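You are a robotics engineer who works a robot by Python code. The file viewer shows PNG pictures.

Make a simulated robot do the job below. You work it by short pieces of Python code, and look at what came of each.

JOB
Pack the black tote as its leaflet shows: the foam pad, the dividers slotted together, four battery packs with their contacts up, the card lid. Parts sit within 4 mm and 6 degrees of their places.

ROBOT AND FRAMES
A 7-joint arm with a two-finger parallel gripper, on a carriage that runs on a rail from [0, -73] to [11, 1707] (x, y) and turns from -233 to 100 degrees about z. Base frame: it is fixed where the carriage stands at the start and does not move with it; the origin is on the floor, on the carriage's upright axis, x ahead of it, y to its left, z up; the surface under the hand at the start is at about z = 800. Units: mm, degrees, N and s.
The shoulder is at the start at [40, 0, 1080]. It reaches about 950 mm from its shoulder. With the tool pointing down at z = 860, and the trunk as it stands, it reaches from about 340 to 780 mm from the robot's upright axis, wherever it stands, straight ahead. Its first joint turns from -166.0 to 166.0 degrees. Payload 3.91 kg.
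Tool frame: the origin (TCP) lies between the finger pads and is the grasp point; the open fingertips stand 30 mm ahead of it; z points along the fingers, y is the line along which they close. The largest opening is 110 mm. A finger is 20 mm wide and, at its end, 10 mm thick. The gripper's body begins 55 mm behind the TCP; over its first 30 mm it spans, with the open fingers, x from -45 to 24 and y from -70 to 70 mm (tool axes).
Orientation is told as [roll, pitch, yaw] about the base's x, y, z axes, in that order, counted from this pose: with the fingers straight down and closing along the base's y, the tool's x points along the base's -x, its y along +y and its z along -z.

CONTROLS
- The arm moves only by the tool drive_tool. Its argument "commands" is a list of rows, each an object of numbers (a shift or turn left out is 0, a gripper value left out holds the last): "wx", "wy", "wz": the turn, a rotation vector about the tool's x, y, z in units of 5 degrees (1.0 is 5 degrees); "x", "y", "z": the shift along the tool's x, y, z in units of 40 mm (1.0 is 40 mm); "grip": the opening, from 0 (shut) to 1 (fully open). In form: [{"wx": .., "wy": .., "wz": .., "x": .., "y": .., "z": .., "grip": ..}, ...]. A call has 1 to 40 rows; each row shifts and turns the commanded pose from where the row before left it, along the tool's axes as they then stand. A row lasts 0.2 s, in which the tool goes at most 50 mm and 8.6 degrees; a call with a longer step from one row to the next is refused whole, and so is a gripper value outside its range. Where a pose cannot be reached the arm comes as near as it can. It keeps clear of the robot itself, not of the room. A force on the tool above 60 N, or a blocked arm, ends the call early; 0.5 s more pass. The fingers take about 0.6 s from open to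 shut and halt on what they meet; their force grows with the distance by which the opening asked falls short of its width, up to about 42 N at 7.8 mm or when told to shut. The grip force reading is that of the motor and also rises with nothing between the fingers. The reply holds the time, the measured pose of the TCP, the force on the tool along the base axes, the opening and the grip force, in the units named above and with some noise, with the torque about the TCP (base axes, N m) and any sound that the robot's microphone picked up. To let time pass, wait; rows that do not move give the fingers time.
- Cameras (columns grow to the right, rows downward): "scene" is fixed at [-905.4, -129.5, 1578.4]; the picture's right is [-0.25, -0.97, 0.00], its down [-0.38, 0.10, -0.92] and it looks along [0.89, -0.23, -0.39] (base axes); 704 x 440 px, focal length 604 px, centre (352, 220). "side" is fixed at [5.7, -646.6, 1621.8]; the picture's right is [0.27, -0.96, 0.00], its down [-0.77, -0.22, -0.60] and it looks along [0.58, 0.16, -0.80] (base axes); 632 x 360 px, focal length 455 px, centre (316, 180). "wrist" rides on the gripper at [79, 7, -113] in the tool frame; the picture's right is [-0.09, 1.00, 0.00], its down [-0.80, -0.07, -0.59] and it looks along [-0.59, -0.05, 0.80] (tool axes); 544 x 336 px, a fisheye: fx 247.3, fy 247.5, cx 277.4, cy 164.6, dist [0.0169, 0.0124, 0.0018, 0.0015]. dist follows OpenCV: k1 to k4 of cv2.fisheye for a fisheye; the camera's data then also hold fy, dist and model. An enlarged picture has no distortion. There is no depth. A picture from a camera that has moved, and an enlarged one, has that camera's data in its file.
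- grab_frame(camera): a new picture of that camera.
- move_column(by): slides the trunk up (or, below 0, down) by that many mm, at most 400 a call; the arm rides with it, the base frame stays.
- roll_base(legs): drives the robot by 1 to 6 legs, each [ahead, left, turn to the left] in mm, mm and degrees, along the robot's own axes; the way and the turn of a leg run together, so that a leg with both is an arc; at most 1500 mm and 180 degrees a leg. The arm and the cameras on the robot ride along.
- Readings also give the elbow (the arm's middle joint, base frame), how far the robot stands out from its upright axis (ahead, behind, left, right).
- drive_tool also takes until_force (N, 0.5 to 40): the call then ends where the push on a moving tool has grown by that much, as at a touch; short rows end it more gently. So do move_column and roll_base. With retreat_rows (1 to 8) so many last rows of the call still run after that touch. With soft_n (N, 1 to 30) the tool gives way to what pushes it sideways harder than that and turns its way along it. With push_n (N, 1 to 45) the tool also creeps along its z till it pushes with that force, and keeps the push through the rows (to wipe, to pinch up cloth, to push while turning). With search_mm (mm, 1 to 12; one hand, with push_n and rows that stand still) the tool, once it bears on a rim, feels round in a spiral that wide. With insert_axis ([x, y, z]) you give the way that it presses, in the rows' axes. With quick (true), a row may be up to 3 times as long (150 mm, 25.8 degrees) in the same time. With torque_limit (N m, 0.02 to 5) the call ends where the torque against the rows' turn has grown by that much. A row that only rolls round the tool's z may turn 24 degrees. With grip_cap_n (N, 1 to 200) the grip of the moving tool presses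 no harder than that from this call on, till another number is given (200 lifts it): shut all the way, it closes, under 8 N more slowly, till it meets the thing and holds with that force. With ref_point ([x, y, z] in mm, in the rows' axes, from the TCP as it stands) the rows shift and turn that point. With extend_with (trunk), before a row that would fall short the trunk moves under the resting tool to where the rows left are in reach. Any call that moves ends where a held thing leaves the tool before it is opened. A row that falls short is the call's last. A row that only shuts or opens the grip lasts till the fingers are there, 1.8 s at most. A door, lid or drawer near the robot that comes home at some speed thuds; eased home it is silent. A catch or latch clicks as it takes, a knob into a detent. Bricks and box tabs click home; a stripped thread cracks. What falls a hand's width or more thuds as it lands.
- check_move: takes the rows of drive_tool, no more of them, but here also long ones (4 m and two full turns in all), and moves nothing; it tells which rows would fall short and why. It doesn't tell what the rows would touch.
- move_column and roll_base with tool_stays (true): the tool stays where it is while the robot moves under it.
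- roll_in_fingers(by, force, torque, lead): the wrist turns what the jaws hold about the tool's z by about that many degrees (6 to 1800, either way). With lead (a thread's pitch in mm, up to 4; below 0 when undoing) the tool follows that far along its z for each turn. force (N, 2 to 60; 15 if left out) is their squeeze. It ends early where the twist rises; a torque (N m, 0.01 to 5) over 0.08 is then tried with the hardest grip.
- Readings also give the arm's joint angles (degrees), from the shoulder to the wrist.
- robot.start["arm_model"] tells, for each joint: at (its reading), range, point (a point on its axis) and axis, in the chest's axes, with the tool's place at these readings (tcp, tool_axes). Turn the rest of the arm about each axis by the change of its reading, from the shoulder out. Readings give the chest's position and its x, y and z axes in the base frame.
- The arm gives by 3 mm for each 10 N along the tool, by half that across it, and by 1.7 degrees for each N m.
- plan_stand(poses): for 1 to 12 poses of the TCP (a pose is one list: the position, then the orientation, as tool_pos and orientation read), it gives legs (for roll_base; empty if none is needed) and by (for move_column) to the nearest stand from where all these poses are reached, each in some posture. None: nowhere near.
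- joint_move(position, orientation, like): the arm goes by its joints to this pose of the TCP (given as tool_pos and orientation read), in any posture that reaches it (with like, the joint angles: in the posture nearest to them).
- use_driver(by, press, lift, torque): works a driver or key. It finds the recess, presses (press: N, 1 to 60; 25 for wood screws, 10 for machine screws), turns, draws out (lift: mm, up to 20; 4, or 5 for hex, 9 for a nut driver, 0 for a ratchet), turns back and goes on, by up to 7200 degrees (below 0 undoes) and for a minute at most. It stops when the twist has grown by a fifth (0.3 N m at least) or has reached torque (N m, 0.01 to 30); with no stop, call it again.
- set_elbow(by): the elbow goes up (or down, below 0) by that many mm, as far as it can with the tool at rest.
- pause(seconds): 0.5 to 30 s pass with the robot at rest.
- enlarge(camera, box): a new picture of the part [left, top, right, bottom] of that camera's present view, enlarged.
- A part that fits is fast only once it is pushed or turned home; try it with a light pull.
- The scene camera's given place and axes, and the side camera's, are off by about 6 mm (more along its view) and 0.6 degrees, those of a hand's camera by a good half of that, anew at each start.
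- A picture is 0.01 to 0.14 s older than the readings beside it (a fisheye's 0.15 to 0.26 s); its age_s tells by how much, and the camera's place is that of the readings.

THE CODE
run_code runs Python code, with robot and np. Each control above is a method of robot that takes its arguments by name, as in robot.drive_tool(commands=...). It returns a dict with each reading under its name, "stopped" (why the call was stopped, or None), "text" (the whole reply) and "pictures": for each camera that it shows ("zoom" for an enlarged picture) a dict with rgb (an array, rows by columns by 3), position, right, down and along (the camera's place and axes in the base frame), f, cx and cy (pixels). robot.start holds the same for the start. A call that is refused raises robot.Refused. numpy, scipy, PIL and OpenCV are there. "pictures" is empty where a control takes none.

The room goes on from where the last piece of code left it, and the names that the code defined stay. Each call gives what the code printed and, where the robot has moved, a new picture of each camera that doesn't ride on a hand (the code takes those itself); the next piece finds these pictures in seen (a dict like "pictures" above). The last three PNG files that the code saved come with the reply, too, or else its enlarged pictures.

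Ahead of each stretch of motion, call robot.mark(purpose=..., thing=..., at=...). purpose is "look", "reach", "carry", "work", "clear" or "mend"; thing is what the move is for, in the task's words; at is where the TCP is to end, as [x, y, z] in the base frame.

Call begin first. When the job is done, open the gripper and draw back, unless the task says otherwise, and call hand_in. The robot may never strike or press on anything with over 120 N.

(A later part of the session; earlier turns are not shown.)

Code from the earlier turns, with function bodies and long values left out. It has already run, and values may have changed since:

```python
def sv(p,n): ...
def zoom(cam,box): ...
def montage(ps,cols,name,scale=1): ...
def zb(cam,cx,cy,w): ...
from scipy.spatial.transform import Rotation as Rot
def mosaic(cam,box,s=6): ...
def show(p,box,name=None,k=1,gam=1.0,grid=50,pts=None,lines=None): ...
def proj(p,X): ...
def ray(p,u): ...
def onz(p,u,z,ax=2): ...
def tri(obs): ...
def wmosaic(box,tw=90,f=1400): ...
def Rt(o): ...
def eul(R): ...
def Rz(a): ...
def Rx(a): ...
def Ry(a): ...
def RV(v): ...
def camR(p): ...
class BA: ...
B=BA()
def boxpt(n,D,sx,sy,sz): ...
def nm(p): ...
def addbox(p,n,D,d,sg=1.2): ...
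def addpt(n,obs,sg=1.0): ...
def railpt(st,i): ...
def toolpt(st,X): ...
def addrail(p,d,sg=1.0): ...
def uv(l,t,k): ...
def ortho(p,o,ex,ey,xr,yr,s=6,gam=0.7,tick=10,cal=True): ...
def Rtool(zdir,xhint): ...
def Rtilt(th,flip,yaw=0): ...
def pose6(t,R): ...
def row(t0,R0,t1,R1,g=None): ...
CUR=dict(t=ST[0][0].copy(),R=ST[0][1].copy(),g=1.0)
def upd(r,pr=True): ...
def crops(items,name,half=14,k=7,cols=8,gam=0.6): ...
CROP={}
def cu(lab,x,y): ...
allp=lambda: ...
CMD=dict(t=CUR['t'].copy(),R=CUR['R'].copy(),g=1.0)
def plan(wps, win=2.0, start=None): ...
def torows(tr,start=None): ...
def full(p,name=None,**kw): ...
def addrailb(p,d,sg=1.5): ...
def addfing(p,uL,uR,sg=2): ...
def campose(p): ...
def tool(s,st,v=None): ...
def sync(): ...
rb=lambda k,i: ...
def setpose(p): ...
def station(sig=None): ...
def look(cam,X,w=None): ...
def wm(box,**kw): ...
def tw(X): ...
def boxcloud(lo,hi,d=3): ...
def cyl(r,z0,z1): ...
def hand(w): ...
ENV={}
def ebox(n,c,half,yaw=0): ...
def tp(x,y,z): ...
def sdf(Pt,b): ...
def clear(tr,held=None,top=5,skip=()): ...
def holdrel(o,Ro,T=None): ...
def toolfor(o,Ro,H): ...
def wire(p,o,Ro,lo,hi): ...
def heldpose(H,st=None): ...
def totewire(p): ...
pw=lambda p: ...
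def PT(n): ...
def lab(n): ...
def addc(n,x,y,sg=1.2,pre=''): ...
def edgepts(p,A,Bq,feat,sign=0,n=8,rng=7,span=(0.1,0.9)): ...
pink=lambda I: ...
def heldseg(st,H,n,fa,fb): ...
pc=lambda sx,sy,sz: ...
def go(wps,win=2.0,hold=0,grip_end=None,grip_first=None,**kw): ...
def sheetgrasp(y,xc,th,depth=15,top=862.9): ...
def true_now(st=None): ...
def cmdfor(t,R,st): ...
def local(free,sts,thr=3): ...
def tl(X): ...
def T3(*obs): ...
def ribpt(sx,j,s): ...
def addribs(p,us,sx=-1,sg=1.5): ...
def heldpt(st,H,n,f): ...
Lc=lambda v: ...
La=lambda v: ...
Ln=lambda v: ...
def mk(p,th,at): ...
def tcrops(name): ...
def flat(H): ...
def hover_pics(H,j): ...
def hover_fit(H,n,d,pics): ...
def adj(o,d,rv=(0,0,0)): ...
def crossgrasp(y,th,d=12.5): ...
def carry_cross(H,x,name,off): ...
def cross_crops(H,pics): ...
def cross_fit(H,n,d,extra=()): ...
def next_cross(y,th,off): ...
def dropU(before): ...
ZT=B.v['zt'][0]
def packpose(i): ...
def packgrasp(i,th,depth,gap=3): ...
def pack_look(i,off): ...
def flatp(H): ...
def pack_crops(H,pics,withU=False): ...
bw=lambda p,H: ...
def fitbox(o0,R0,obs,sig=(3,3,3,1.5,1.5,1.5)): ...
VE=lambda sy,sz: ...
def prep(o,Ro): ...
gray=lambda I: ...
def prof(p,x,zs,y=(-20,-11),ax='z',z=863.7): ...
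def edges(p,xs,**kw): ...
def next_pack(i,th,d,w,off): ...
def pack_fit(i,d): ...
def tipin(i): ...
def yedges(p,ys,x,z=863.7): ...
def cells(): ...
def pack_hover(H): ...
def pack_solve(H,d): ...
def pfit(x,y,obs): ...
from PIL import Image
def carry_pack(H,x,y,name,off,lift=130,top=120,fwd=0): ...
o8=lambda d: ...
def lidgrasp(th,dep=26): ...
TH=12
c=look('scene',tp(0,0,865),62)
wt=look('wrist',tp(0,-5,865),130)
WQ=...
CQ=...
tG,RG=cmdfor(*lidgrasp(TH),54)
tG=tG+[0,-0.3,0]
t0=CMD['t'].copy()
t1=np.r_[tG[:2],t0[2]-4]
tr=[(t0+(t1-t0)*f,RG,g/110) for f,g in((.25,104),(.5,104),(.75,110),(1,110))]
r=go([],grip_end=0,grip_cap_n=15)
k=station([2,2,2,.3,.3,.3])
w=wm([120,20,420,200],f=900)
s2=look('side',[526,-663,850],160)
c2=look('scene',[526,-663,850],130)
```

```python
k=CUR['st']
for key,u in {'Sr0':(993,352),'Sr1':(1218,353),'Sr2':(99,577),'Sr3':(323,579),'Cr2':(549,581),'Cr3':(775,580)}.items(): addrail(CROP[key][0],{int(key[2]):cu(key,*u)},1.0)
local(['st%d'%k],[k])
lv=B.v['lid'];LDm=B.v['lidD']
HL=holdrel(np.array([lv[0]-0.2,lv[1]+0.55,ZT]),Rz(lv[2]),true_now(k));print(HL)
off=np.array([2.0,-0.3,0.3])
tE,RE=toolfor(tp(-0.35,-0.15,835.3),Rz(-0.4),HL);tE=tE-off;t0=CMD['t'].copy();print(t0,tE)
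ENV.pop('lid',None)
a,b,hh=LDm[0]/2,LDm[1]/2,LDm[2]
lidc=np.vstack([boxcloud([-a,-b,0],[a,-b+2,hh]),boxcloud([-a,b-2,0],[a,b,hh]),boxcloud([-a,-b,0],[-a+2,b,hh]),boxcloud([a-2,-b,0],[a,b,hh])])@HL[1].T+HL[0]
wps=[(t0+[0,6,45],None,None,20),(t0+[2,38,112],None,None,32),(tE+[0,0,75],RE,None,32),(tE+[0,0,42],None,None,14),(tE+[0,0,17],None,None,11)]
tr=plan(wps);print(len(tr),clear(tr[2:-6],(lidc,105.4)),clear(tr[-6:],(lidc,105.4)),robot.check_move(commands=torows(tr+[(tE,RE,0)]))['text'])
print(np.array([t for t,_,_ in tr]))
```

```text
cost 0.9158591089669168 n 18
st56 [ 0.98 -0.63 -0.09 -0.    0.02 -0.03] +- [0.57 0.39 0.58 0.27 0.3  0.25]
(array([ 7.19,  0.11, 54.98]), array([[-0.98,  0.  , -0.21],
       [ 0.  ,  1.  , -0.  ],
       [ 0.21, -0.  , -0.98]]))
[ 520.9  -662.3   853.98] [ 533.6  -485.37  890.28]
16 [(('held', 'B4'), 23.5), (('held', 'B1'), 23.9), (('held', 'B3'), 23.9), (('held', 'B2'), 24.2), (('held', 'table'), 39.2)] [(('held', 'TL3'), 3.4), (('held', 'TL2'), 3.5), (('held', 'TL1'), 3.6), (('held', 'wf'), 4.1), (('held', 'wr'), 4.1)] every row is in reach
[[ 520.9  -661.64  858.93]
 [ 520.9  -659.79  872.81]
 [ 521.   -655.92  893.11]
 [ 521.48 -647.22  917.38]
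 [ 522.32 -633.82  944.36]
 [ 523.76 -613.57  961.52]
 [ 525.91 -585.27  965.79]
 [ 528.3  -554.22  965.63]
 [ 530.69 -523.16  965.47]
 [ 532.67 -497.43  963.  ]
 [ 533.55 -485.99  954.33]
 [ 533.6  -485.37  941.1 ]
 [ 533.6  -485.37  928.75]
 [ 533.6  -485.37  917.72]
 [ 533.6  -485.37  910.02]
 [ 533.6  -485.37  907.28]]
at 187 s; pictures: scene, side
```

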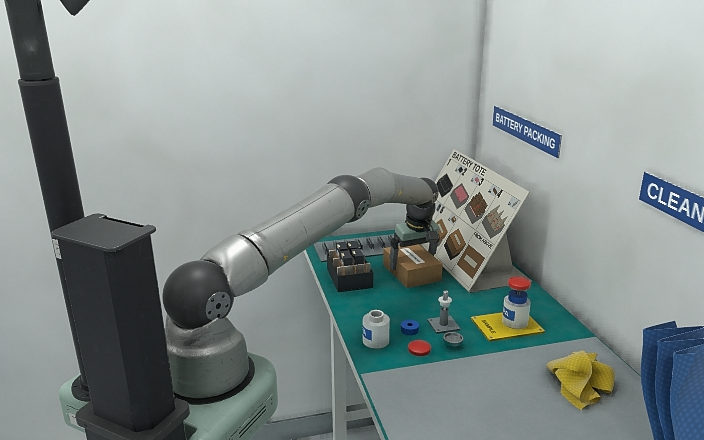

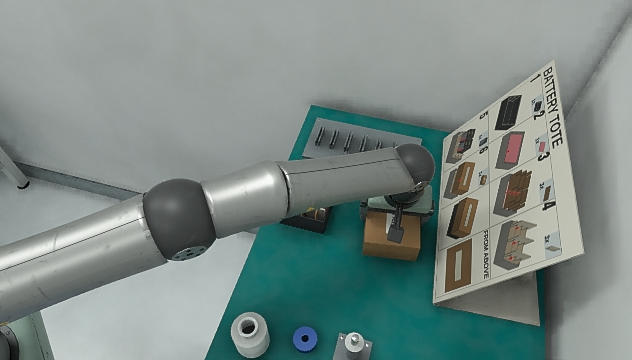

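```python
mk('carry','card lid',tE)
r=go(wps,hold=2);k=station([2,2,2,.3,.3,.3]);B.v['st%d'%k][:3]=off
o,Ro=heldpose(HL)
s=look('side',tp(0,0,860),175);c=look('scene',tp(0,0,855),125)
montage([full(p,k=2) for p in(s,c)],1,'c.png')
LK={'fl':[a,b,hh],'fr':[a,-b,hh],'nl':[-a,b,hh],'nr':[-a,-b,hh],'flb':[a,b,0],'frb':[a,-b,0],'nlb':[-a,b,0],'nrb':[-a,-b,0]}
crops([('s'+n,s,o+Ro@LK[n]) for n in('fr','frb','nl','nr','nlb','nrb')]+[('c'+n,c,o+Ro@LK[n]) for n in('fl','flb','nl','nr','nlb','nrb')],'a.png',half=15,k=8,cols=6)
```

```text
t 190.3 pos [533.0, -487.5, 906.5] ori [0.1, -12.0, -0.5] F [0.3, 0.2, -0.5] M [0.0, -0.01, -0.01] w 105.4 gf 11.8 q [7.3, 47.8, 13.0, 83.3, -2.8, 40.6, -38.0] stop None {'mean force': [-0.08, -0.09, -0.11], "joints allow a turn about the tool's z of": [250.0, -170.0]}
  rows 18 at [ 533.06 -487.18  906.94] meas-cmd [-0.53 -1.82 -0.33  0.25 -0.08  0.07]
at 190 s; pictures: scene, side, c.png, a.png
```

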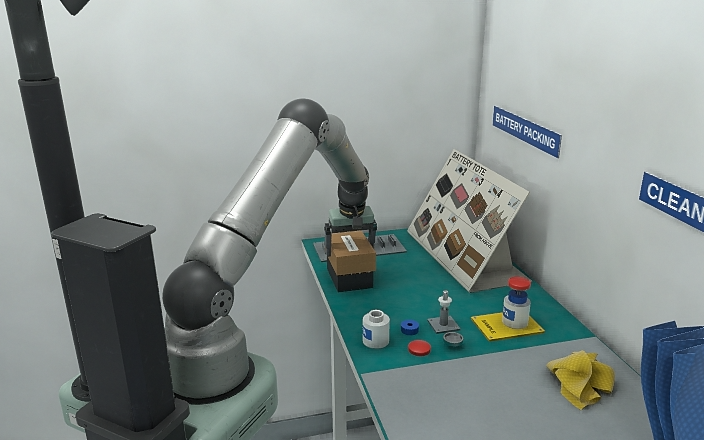

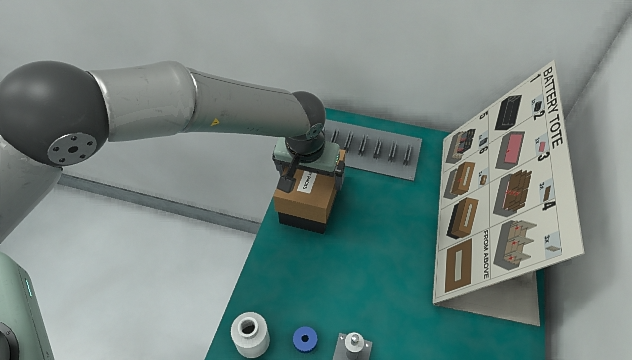

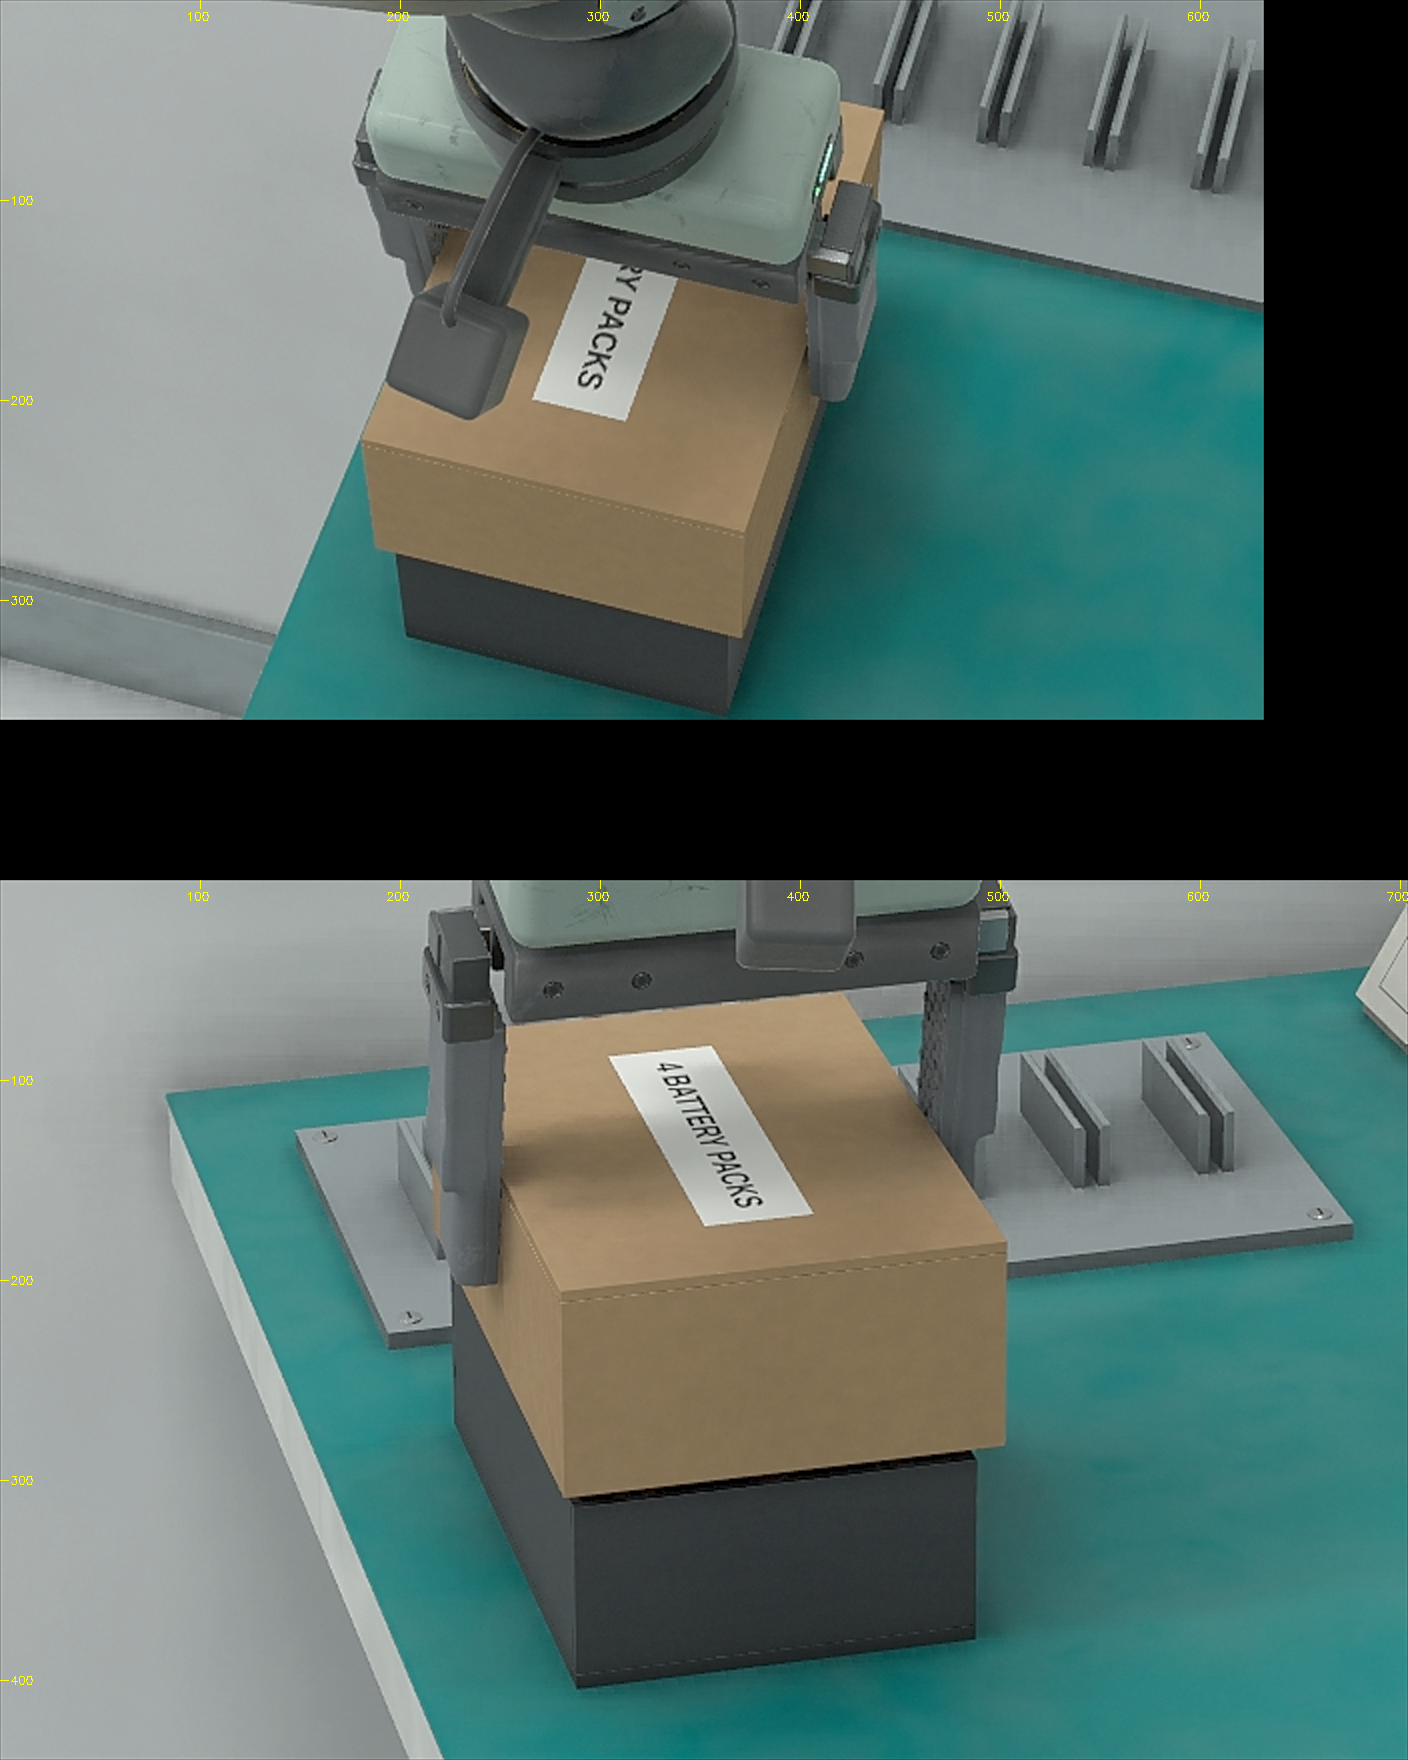

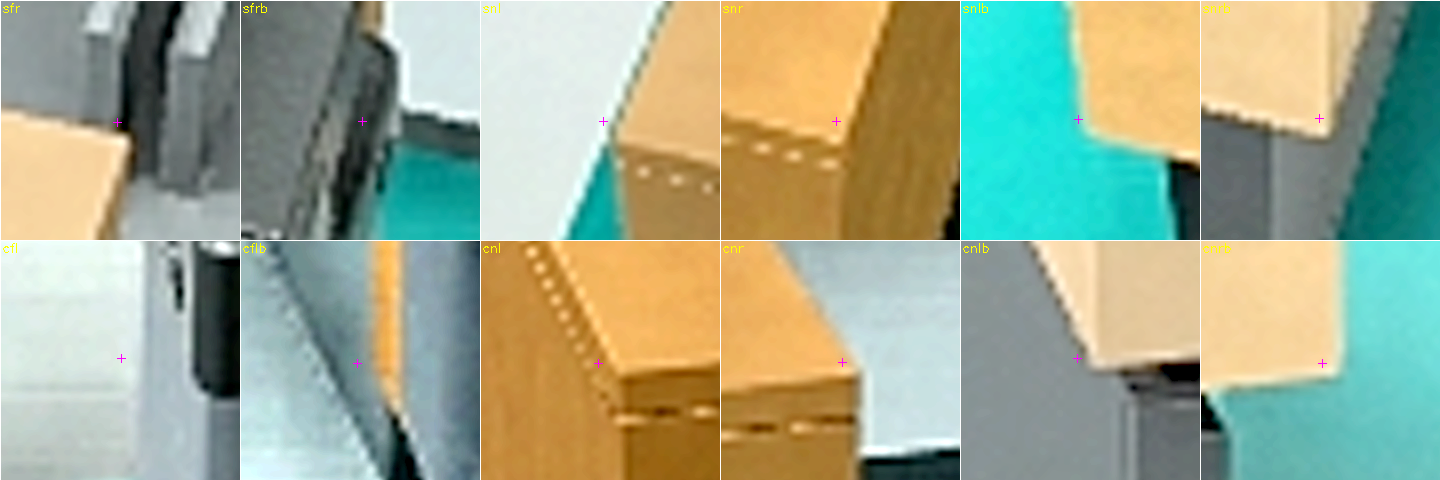

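```python
d={'sfr':(131,135),'snl':(610,140),'snr':(843,144),'snlb':(1084,135),'snrb':(1329,140),'cflb':(375,378),'cnl':(620,378),'cnr':(860,372),'cnlb':(1096,370),'cnrb':(1341,376)}
o2,Ro2=fitbox(o,Ro,[(CROP[k_][0],LK[k_[1:]],np.array(cu(k_,*u))) for k_,u in d.items()],sig=(3,3,3,.6,1,.6))
rv=Rot.from_matrix(Ro2@Rz(-0.4).T).as_rotvec(degrees=True);print(tl(o2),rv)
```

```text
res [-0.56  0.69  0.17  0.04  0.17 -0.43  0.21  0.3  -0.15 -0.36  0.17 -0.39 -0.41 -0.18  0.16  0.31 -0.02  0.12  0.08 -0.08] sd [0.44 0.25 0.39 0.2  0.2  0.16]
[ -1.45  -1.08 851.85] [-0.03  0.03 -0.04]
at 190 s; pictures: none, as the robot has not moved
```

```python
t0=CMD['t'].copy();tE=t0+[1.2,0.5,-17.0]
mk('carry','card lid',tE)
r=go([(t0+[1.2,0.5,-3],None,None,2.5),(tE,None,None,2.5)],win=1.3,hold=2,until_force=4)
k=station([2,2,2,.3,.3,.3])
o,Ro=tp(-0.35,-0.15,835.2),Rz(-0.4)
s=look('side',tp(0,0,850),175);c=look('scene',tp(0,0,850),125)
montage([full(p,k=2) for p in(s,c)],1,'c.png')
crops([('s'+n,s,o+Ro@LK[n]) for n in('fr','frb','nl','nr','nlb','nrb')]+[('c'+n,c,o+Ro@LK[n]) for n in('fl','flb','nl','nr','nlb','nrb')],'a.png',half=15,k=8,cols=6)
```

```text
t 192.5 pos [533.8, -485.7, 891.3] ori [0.0, -12.0, -0.5] F [0.3, -0.4, 0.1] M [0.0, -0.03, -0.01] w 105.4 gf 12.4 q [7.1, 49.2, 12.8, 83.4, -2.9, 38.9, -38.0] stop None {'mean force': [-0.01, -0.25, 0.61], "joints allow a turn about the tool's z of": [250.0, -170.0]}
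  rows 10 at [ 533.85 -485.94  891.73] meas-cmd [-0.95 -1.07  1.46  0.17 -0.12  0.08]
at 193 s; pictures: scene, side, c.png, a.png
```

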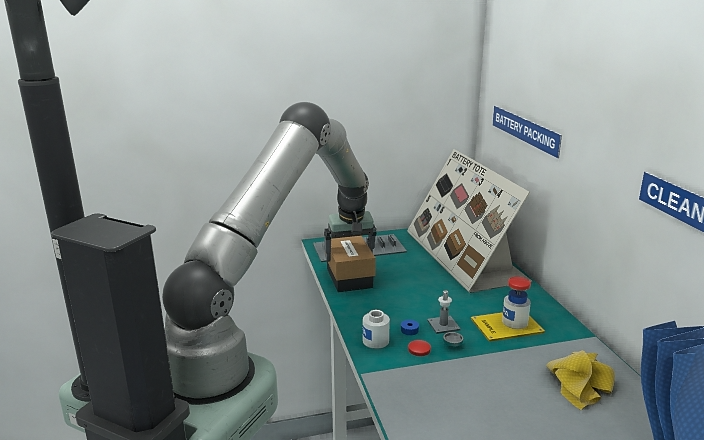

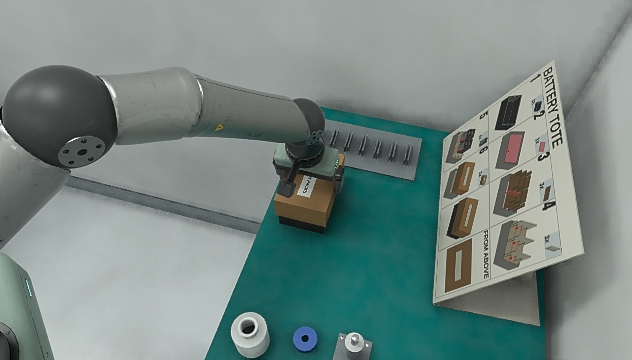

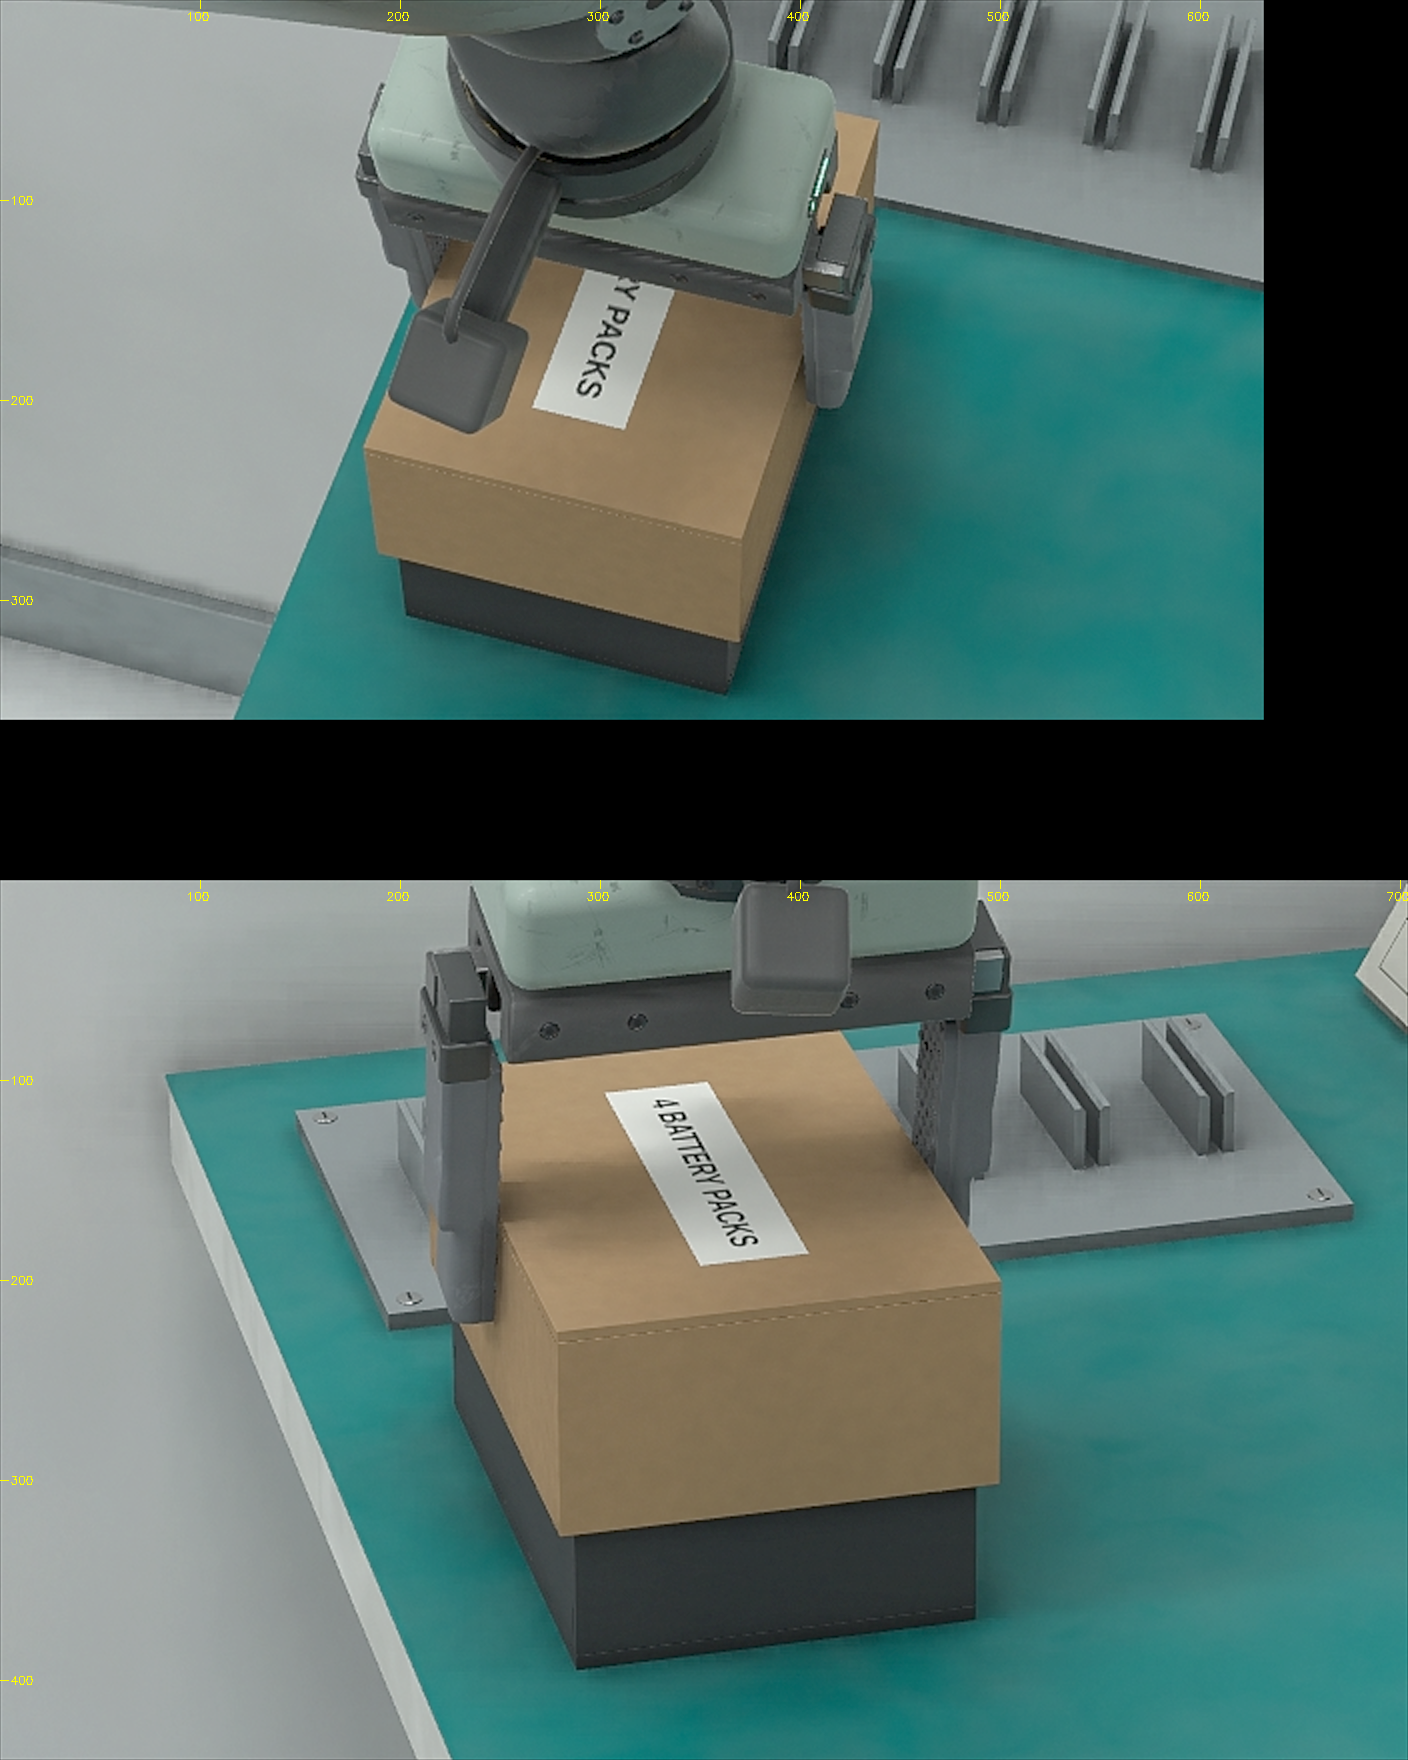

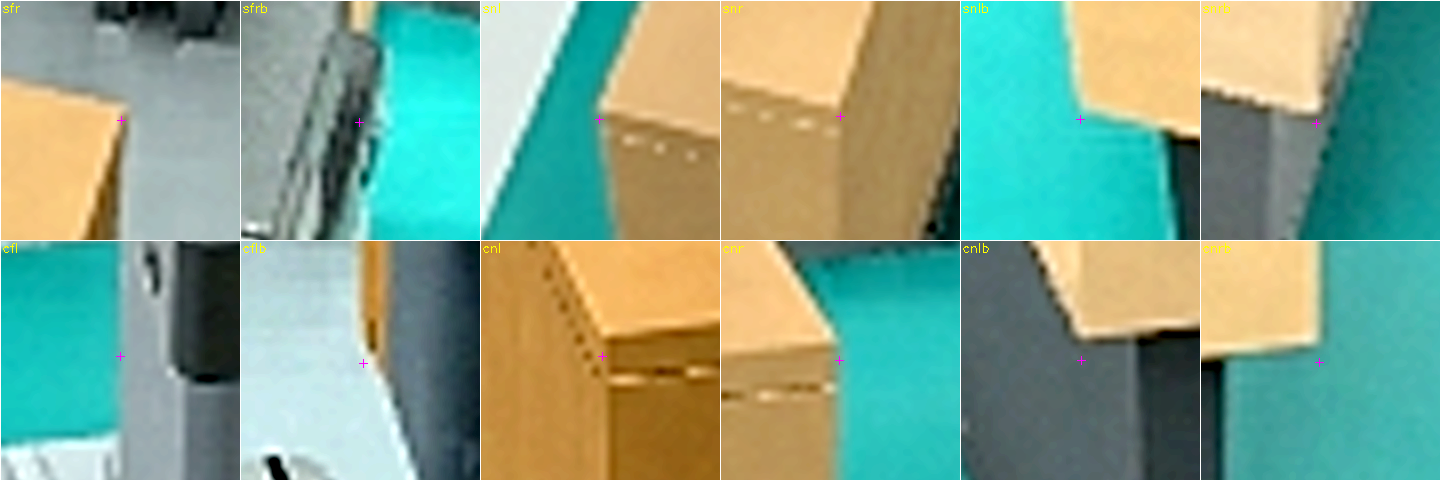

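```python
t0=CMD['t'].copy();tU=t0+[-45,55,150]
mk('clear','card lid',tU)
r=go([],grip_first=110)
wps=[(t0+[0,0,40],None,None,12),(t0+[0,0,65],None,None,22),(tU,None,None,30)]
print(robot.check_move(commands=torows(plan(wps)))['text'])
r=go(wps)
k=station([2,2,2,.3,.3,.3])
o,Ro=tp(-0.35,-0.15,835.6),Rz(-0.4)
s=look('side',tp(0,0,850),175);c=look('scene',tp(0,0,850),125)
montage([full(p,k=2) for p in(s,c)],1,'c.png')
crops([('s'+n,s,o+Ro@LK[n]) for n in('fr','frb','nl','nr','nlb','nrb')]+[('c'+n,c,o+Ro@LK[n]) for n in('fl','flb','nl','nr','nlb','nrb')]+[('T'+q+n,p,PT(('tote',n))) for q,p in(('s',s),('c',c)) for n in('nlb','nrb')],'a.png',half=15,k=8,cols=6)
```

```text
t 193.1 pos [533.3, -485.8, 889.9] ori [0.0, -12.1, -0.5] F [-0.7, -0.2, -0.1] M [0.0, 0.02, -0.03] w 110.0 gf 0.0 q [7.1, 49.3, 12.8, 83.4, -2.9, 38.8, -38.0] stop None {'mean force': [0.06, 0.04, 0.23], "joints allow a turn about the tool's z of": [250.0, -170.0]}
  rows 1 at [ 533.72 -486.06  889.75] meas-cmd [-1.08 -1.19 -0.53  0.26 -0.09  0.02]
every row is in reach
t 195.6 pos [488.8, -432.0, 1040.6] ori [0.0, -12.1, -0.5] F [0.5, 0.1, -0.1] M [-0.01, -0.01, -0.02] w 110.0 gf 0.1 q [9.0, 28.0, 15.5, 94.9, 0.0, 48.2, -36.5] stop None {"joints allow a turn about the tool's z of": [250.0, -180.0]}
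  rows 10 at [ 488.76 -431.34 1040.56] meas-cmd [-1.04 -1.47  0.28  0.05 -0.13  0.02]
at 196 s; pictures: scene, side, c.png, a.png
```

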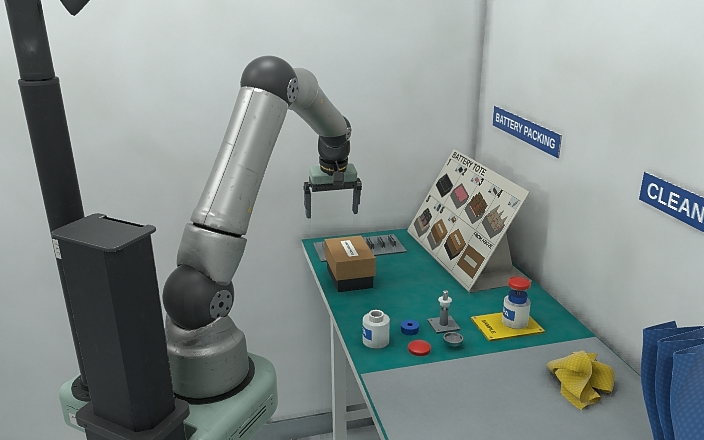

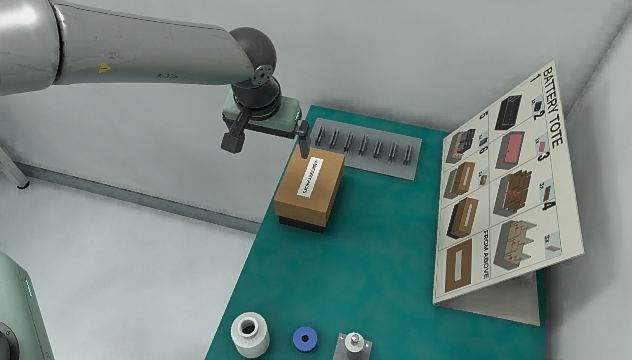

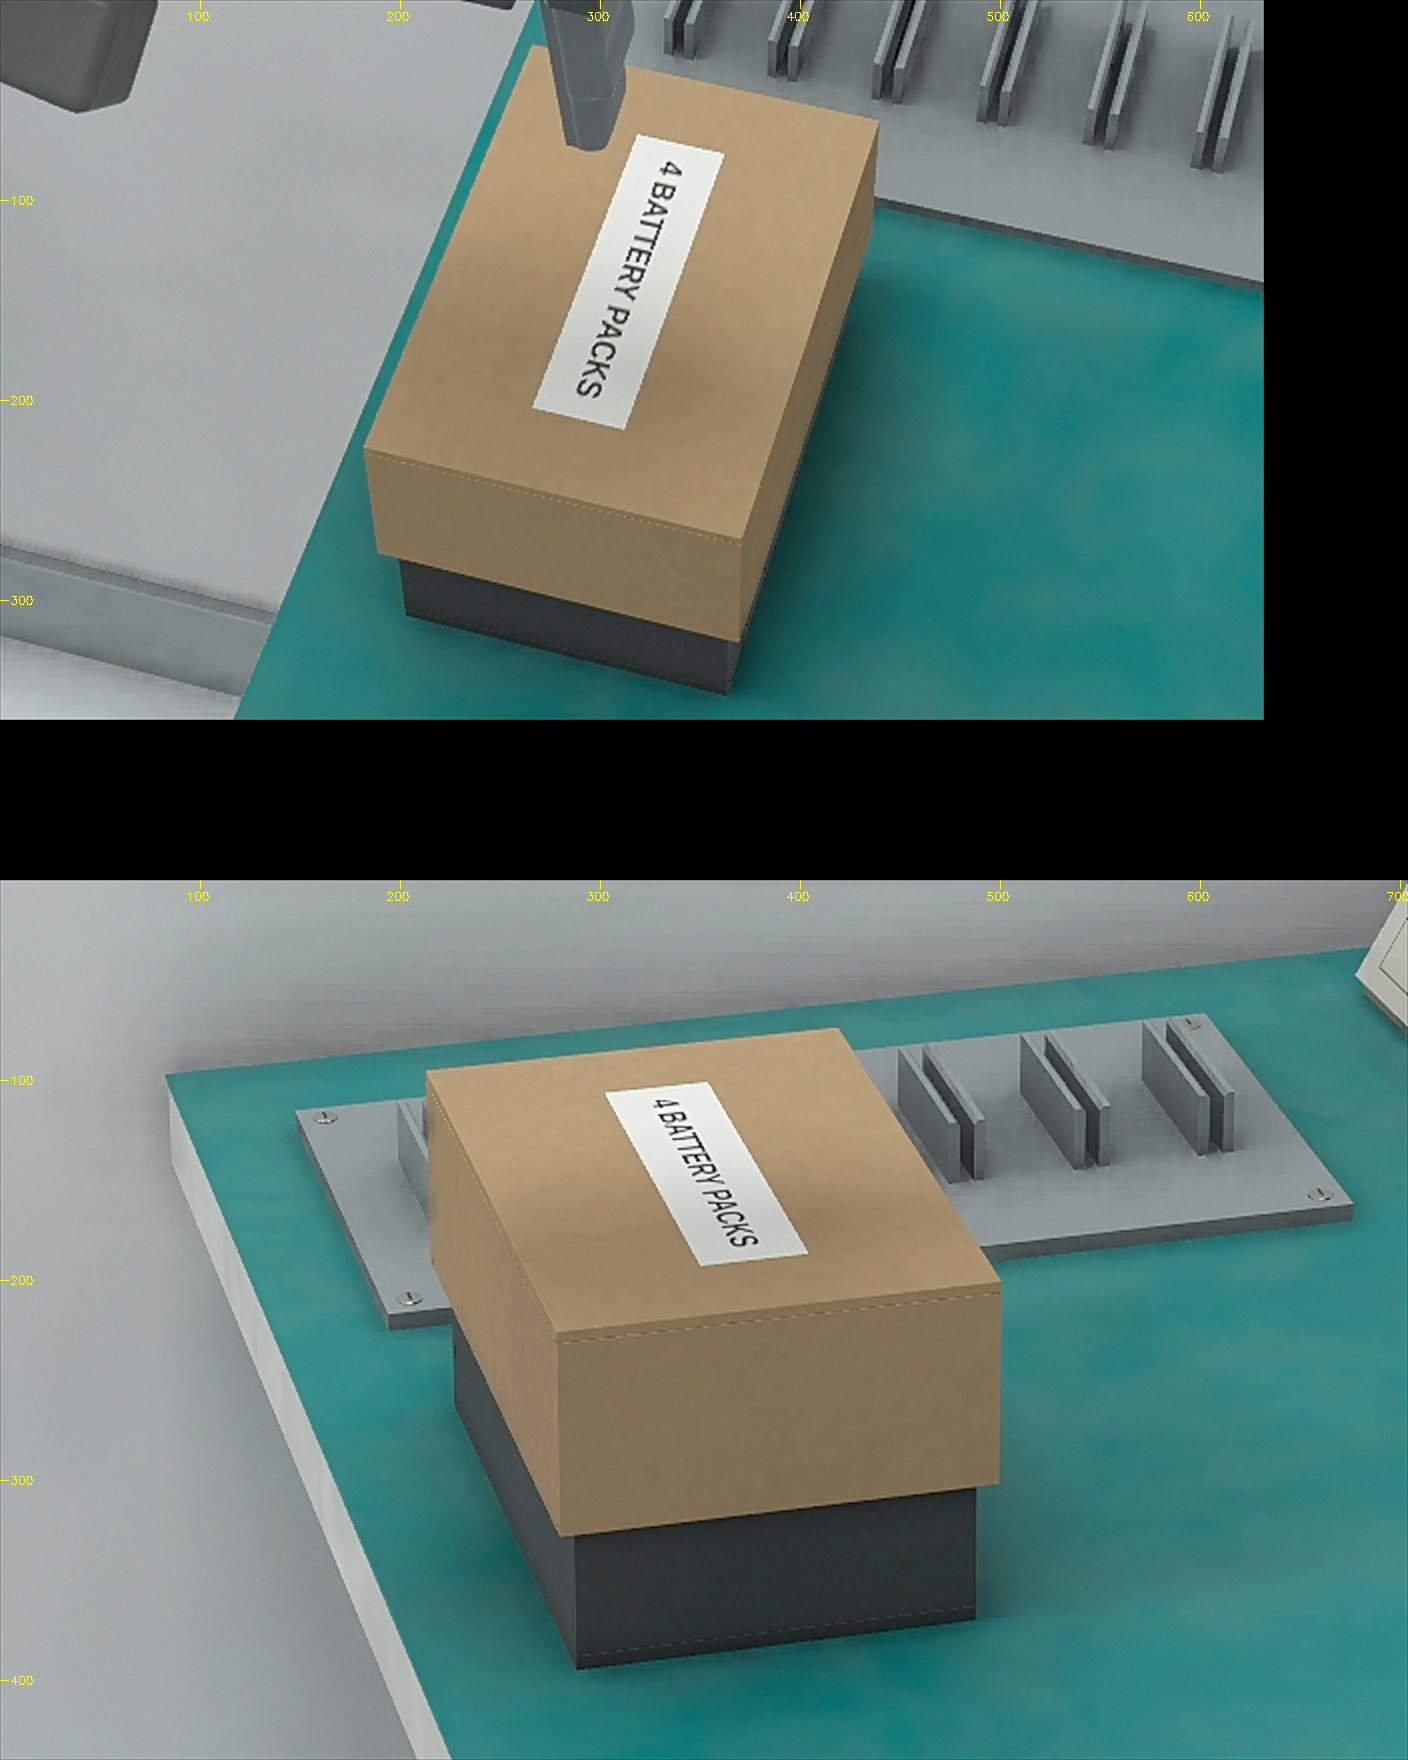

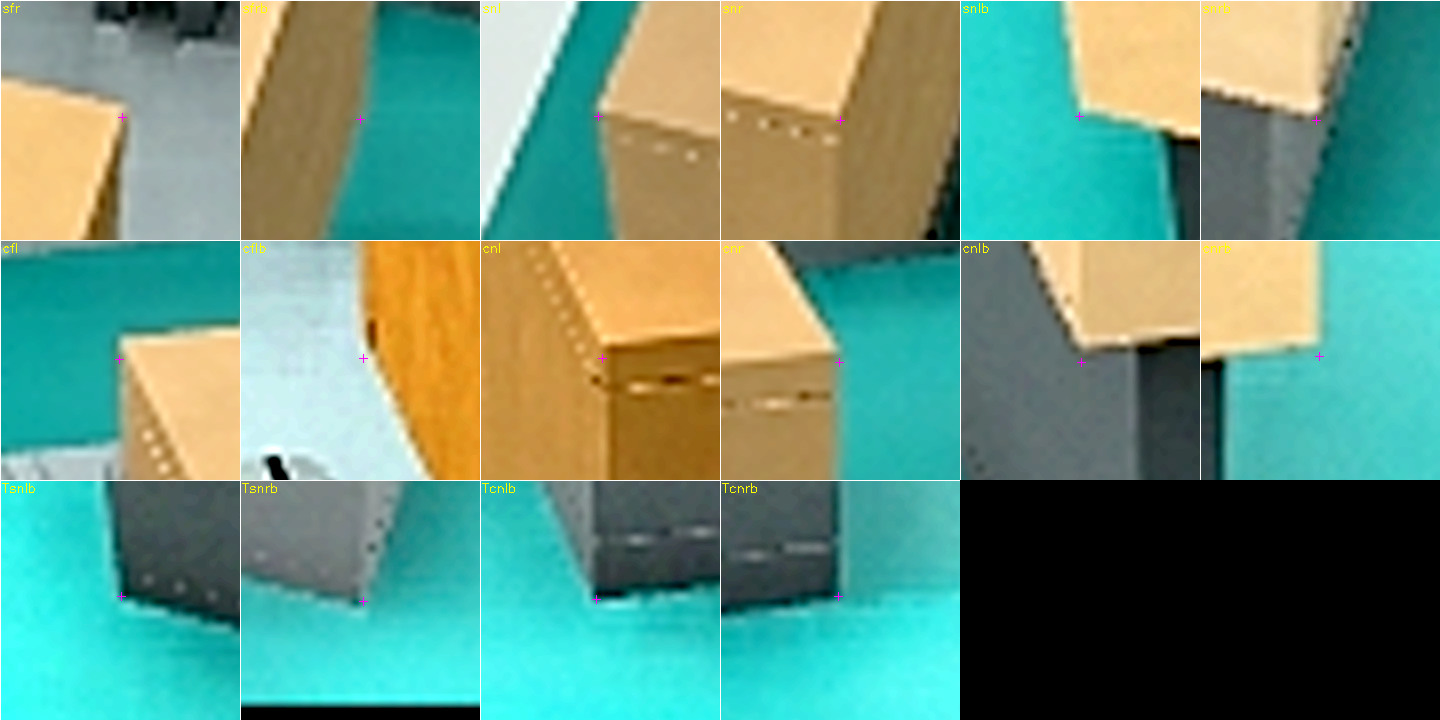

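```python
d={'sfr':(126,106),'snl':(597,108),'snr':(838,117),'snlb':(1079,110),'snrb':(1319,116),'cfl':(120,338),'cflb':(363,342),'cnl':(605,347),'cnr':(839,350),'cnlb':(1080,349),'cnrb':(1321,343)}
o2,Ro2=fitbox(o,Ro,[(CROP[k_][0],LK[k_[1:]],np.array(cu(k_,*u))) for k_,u in d.items()],sig=(3,3,3,2,2,2))
print(tl(o2),Rot.from_matrix(Ro2@Rz(-0.4).T).as_rotvec(degrees=True))
P0=robot.start['pictures']
A=np.hstack([P0['scene']['rgb'],seen['scene']['rgb']]);Bq=np.hstack([P0['side']['rgb'],seen['side']['rgb']])
Image.fromarray(A).save('a.png');Image.fromarray(Bq).save('b.png')
```

```text
res [-0.28  0.16  0.1   0.29  0.25 -0.18  0.06 -0.04 -0.29 -0.21  0.13  0.36  0.15 -0.34 -0.26 -0.07  0.14  0.03  0.13 -0.02 -0.17  0.04] sd [0.42 0.23 0.35 0.21 0.17 0.14]
[ -0.29  -0.21 836.65] [-0.01 -0.17 -0.03]
at 196 s; pictures: a.png, b.png
```

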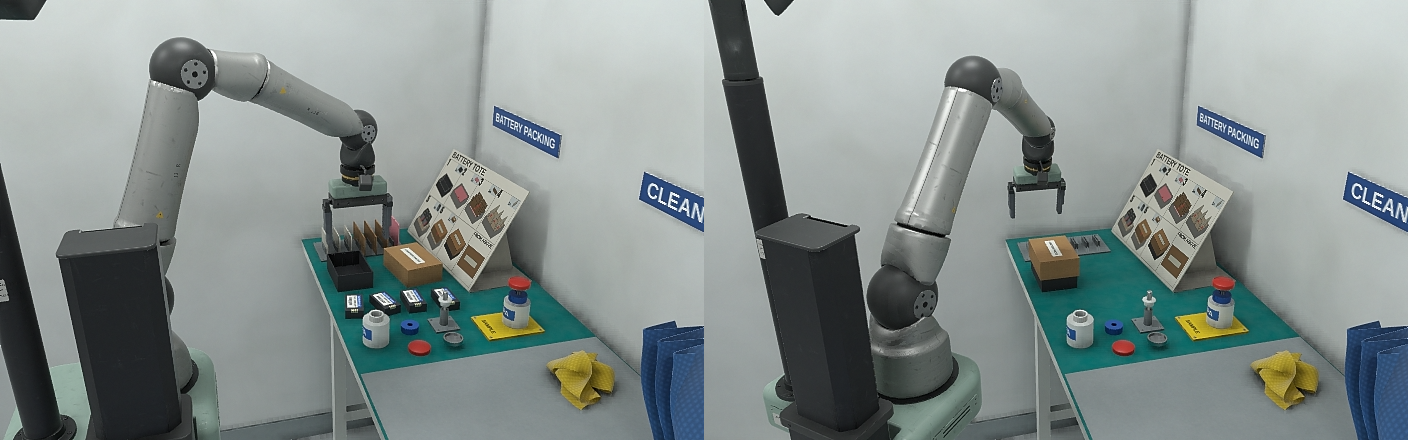

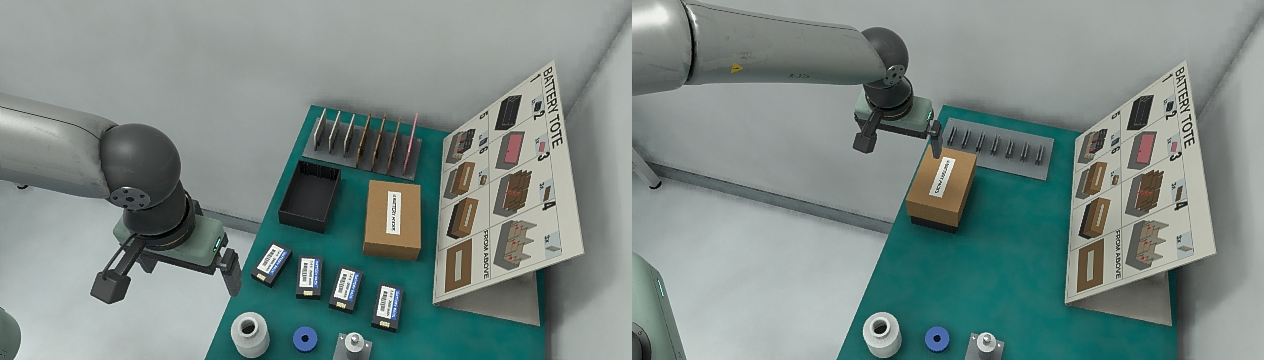

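Request:
hand_in()

```text
Handed in.
```

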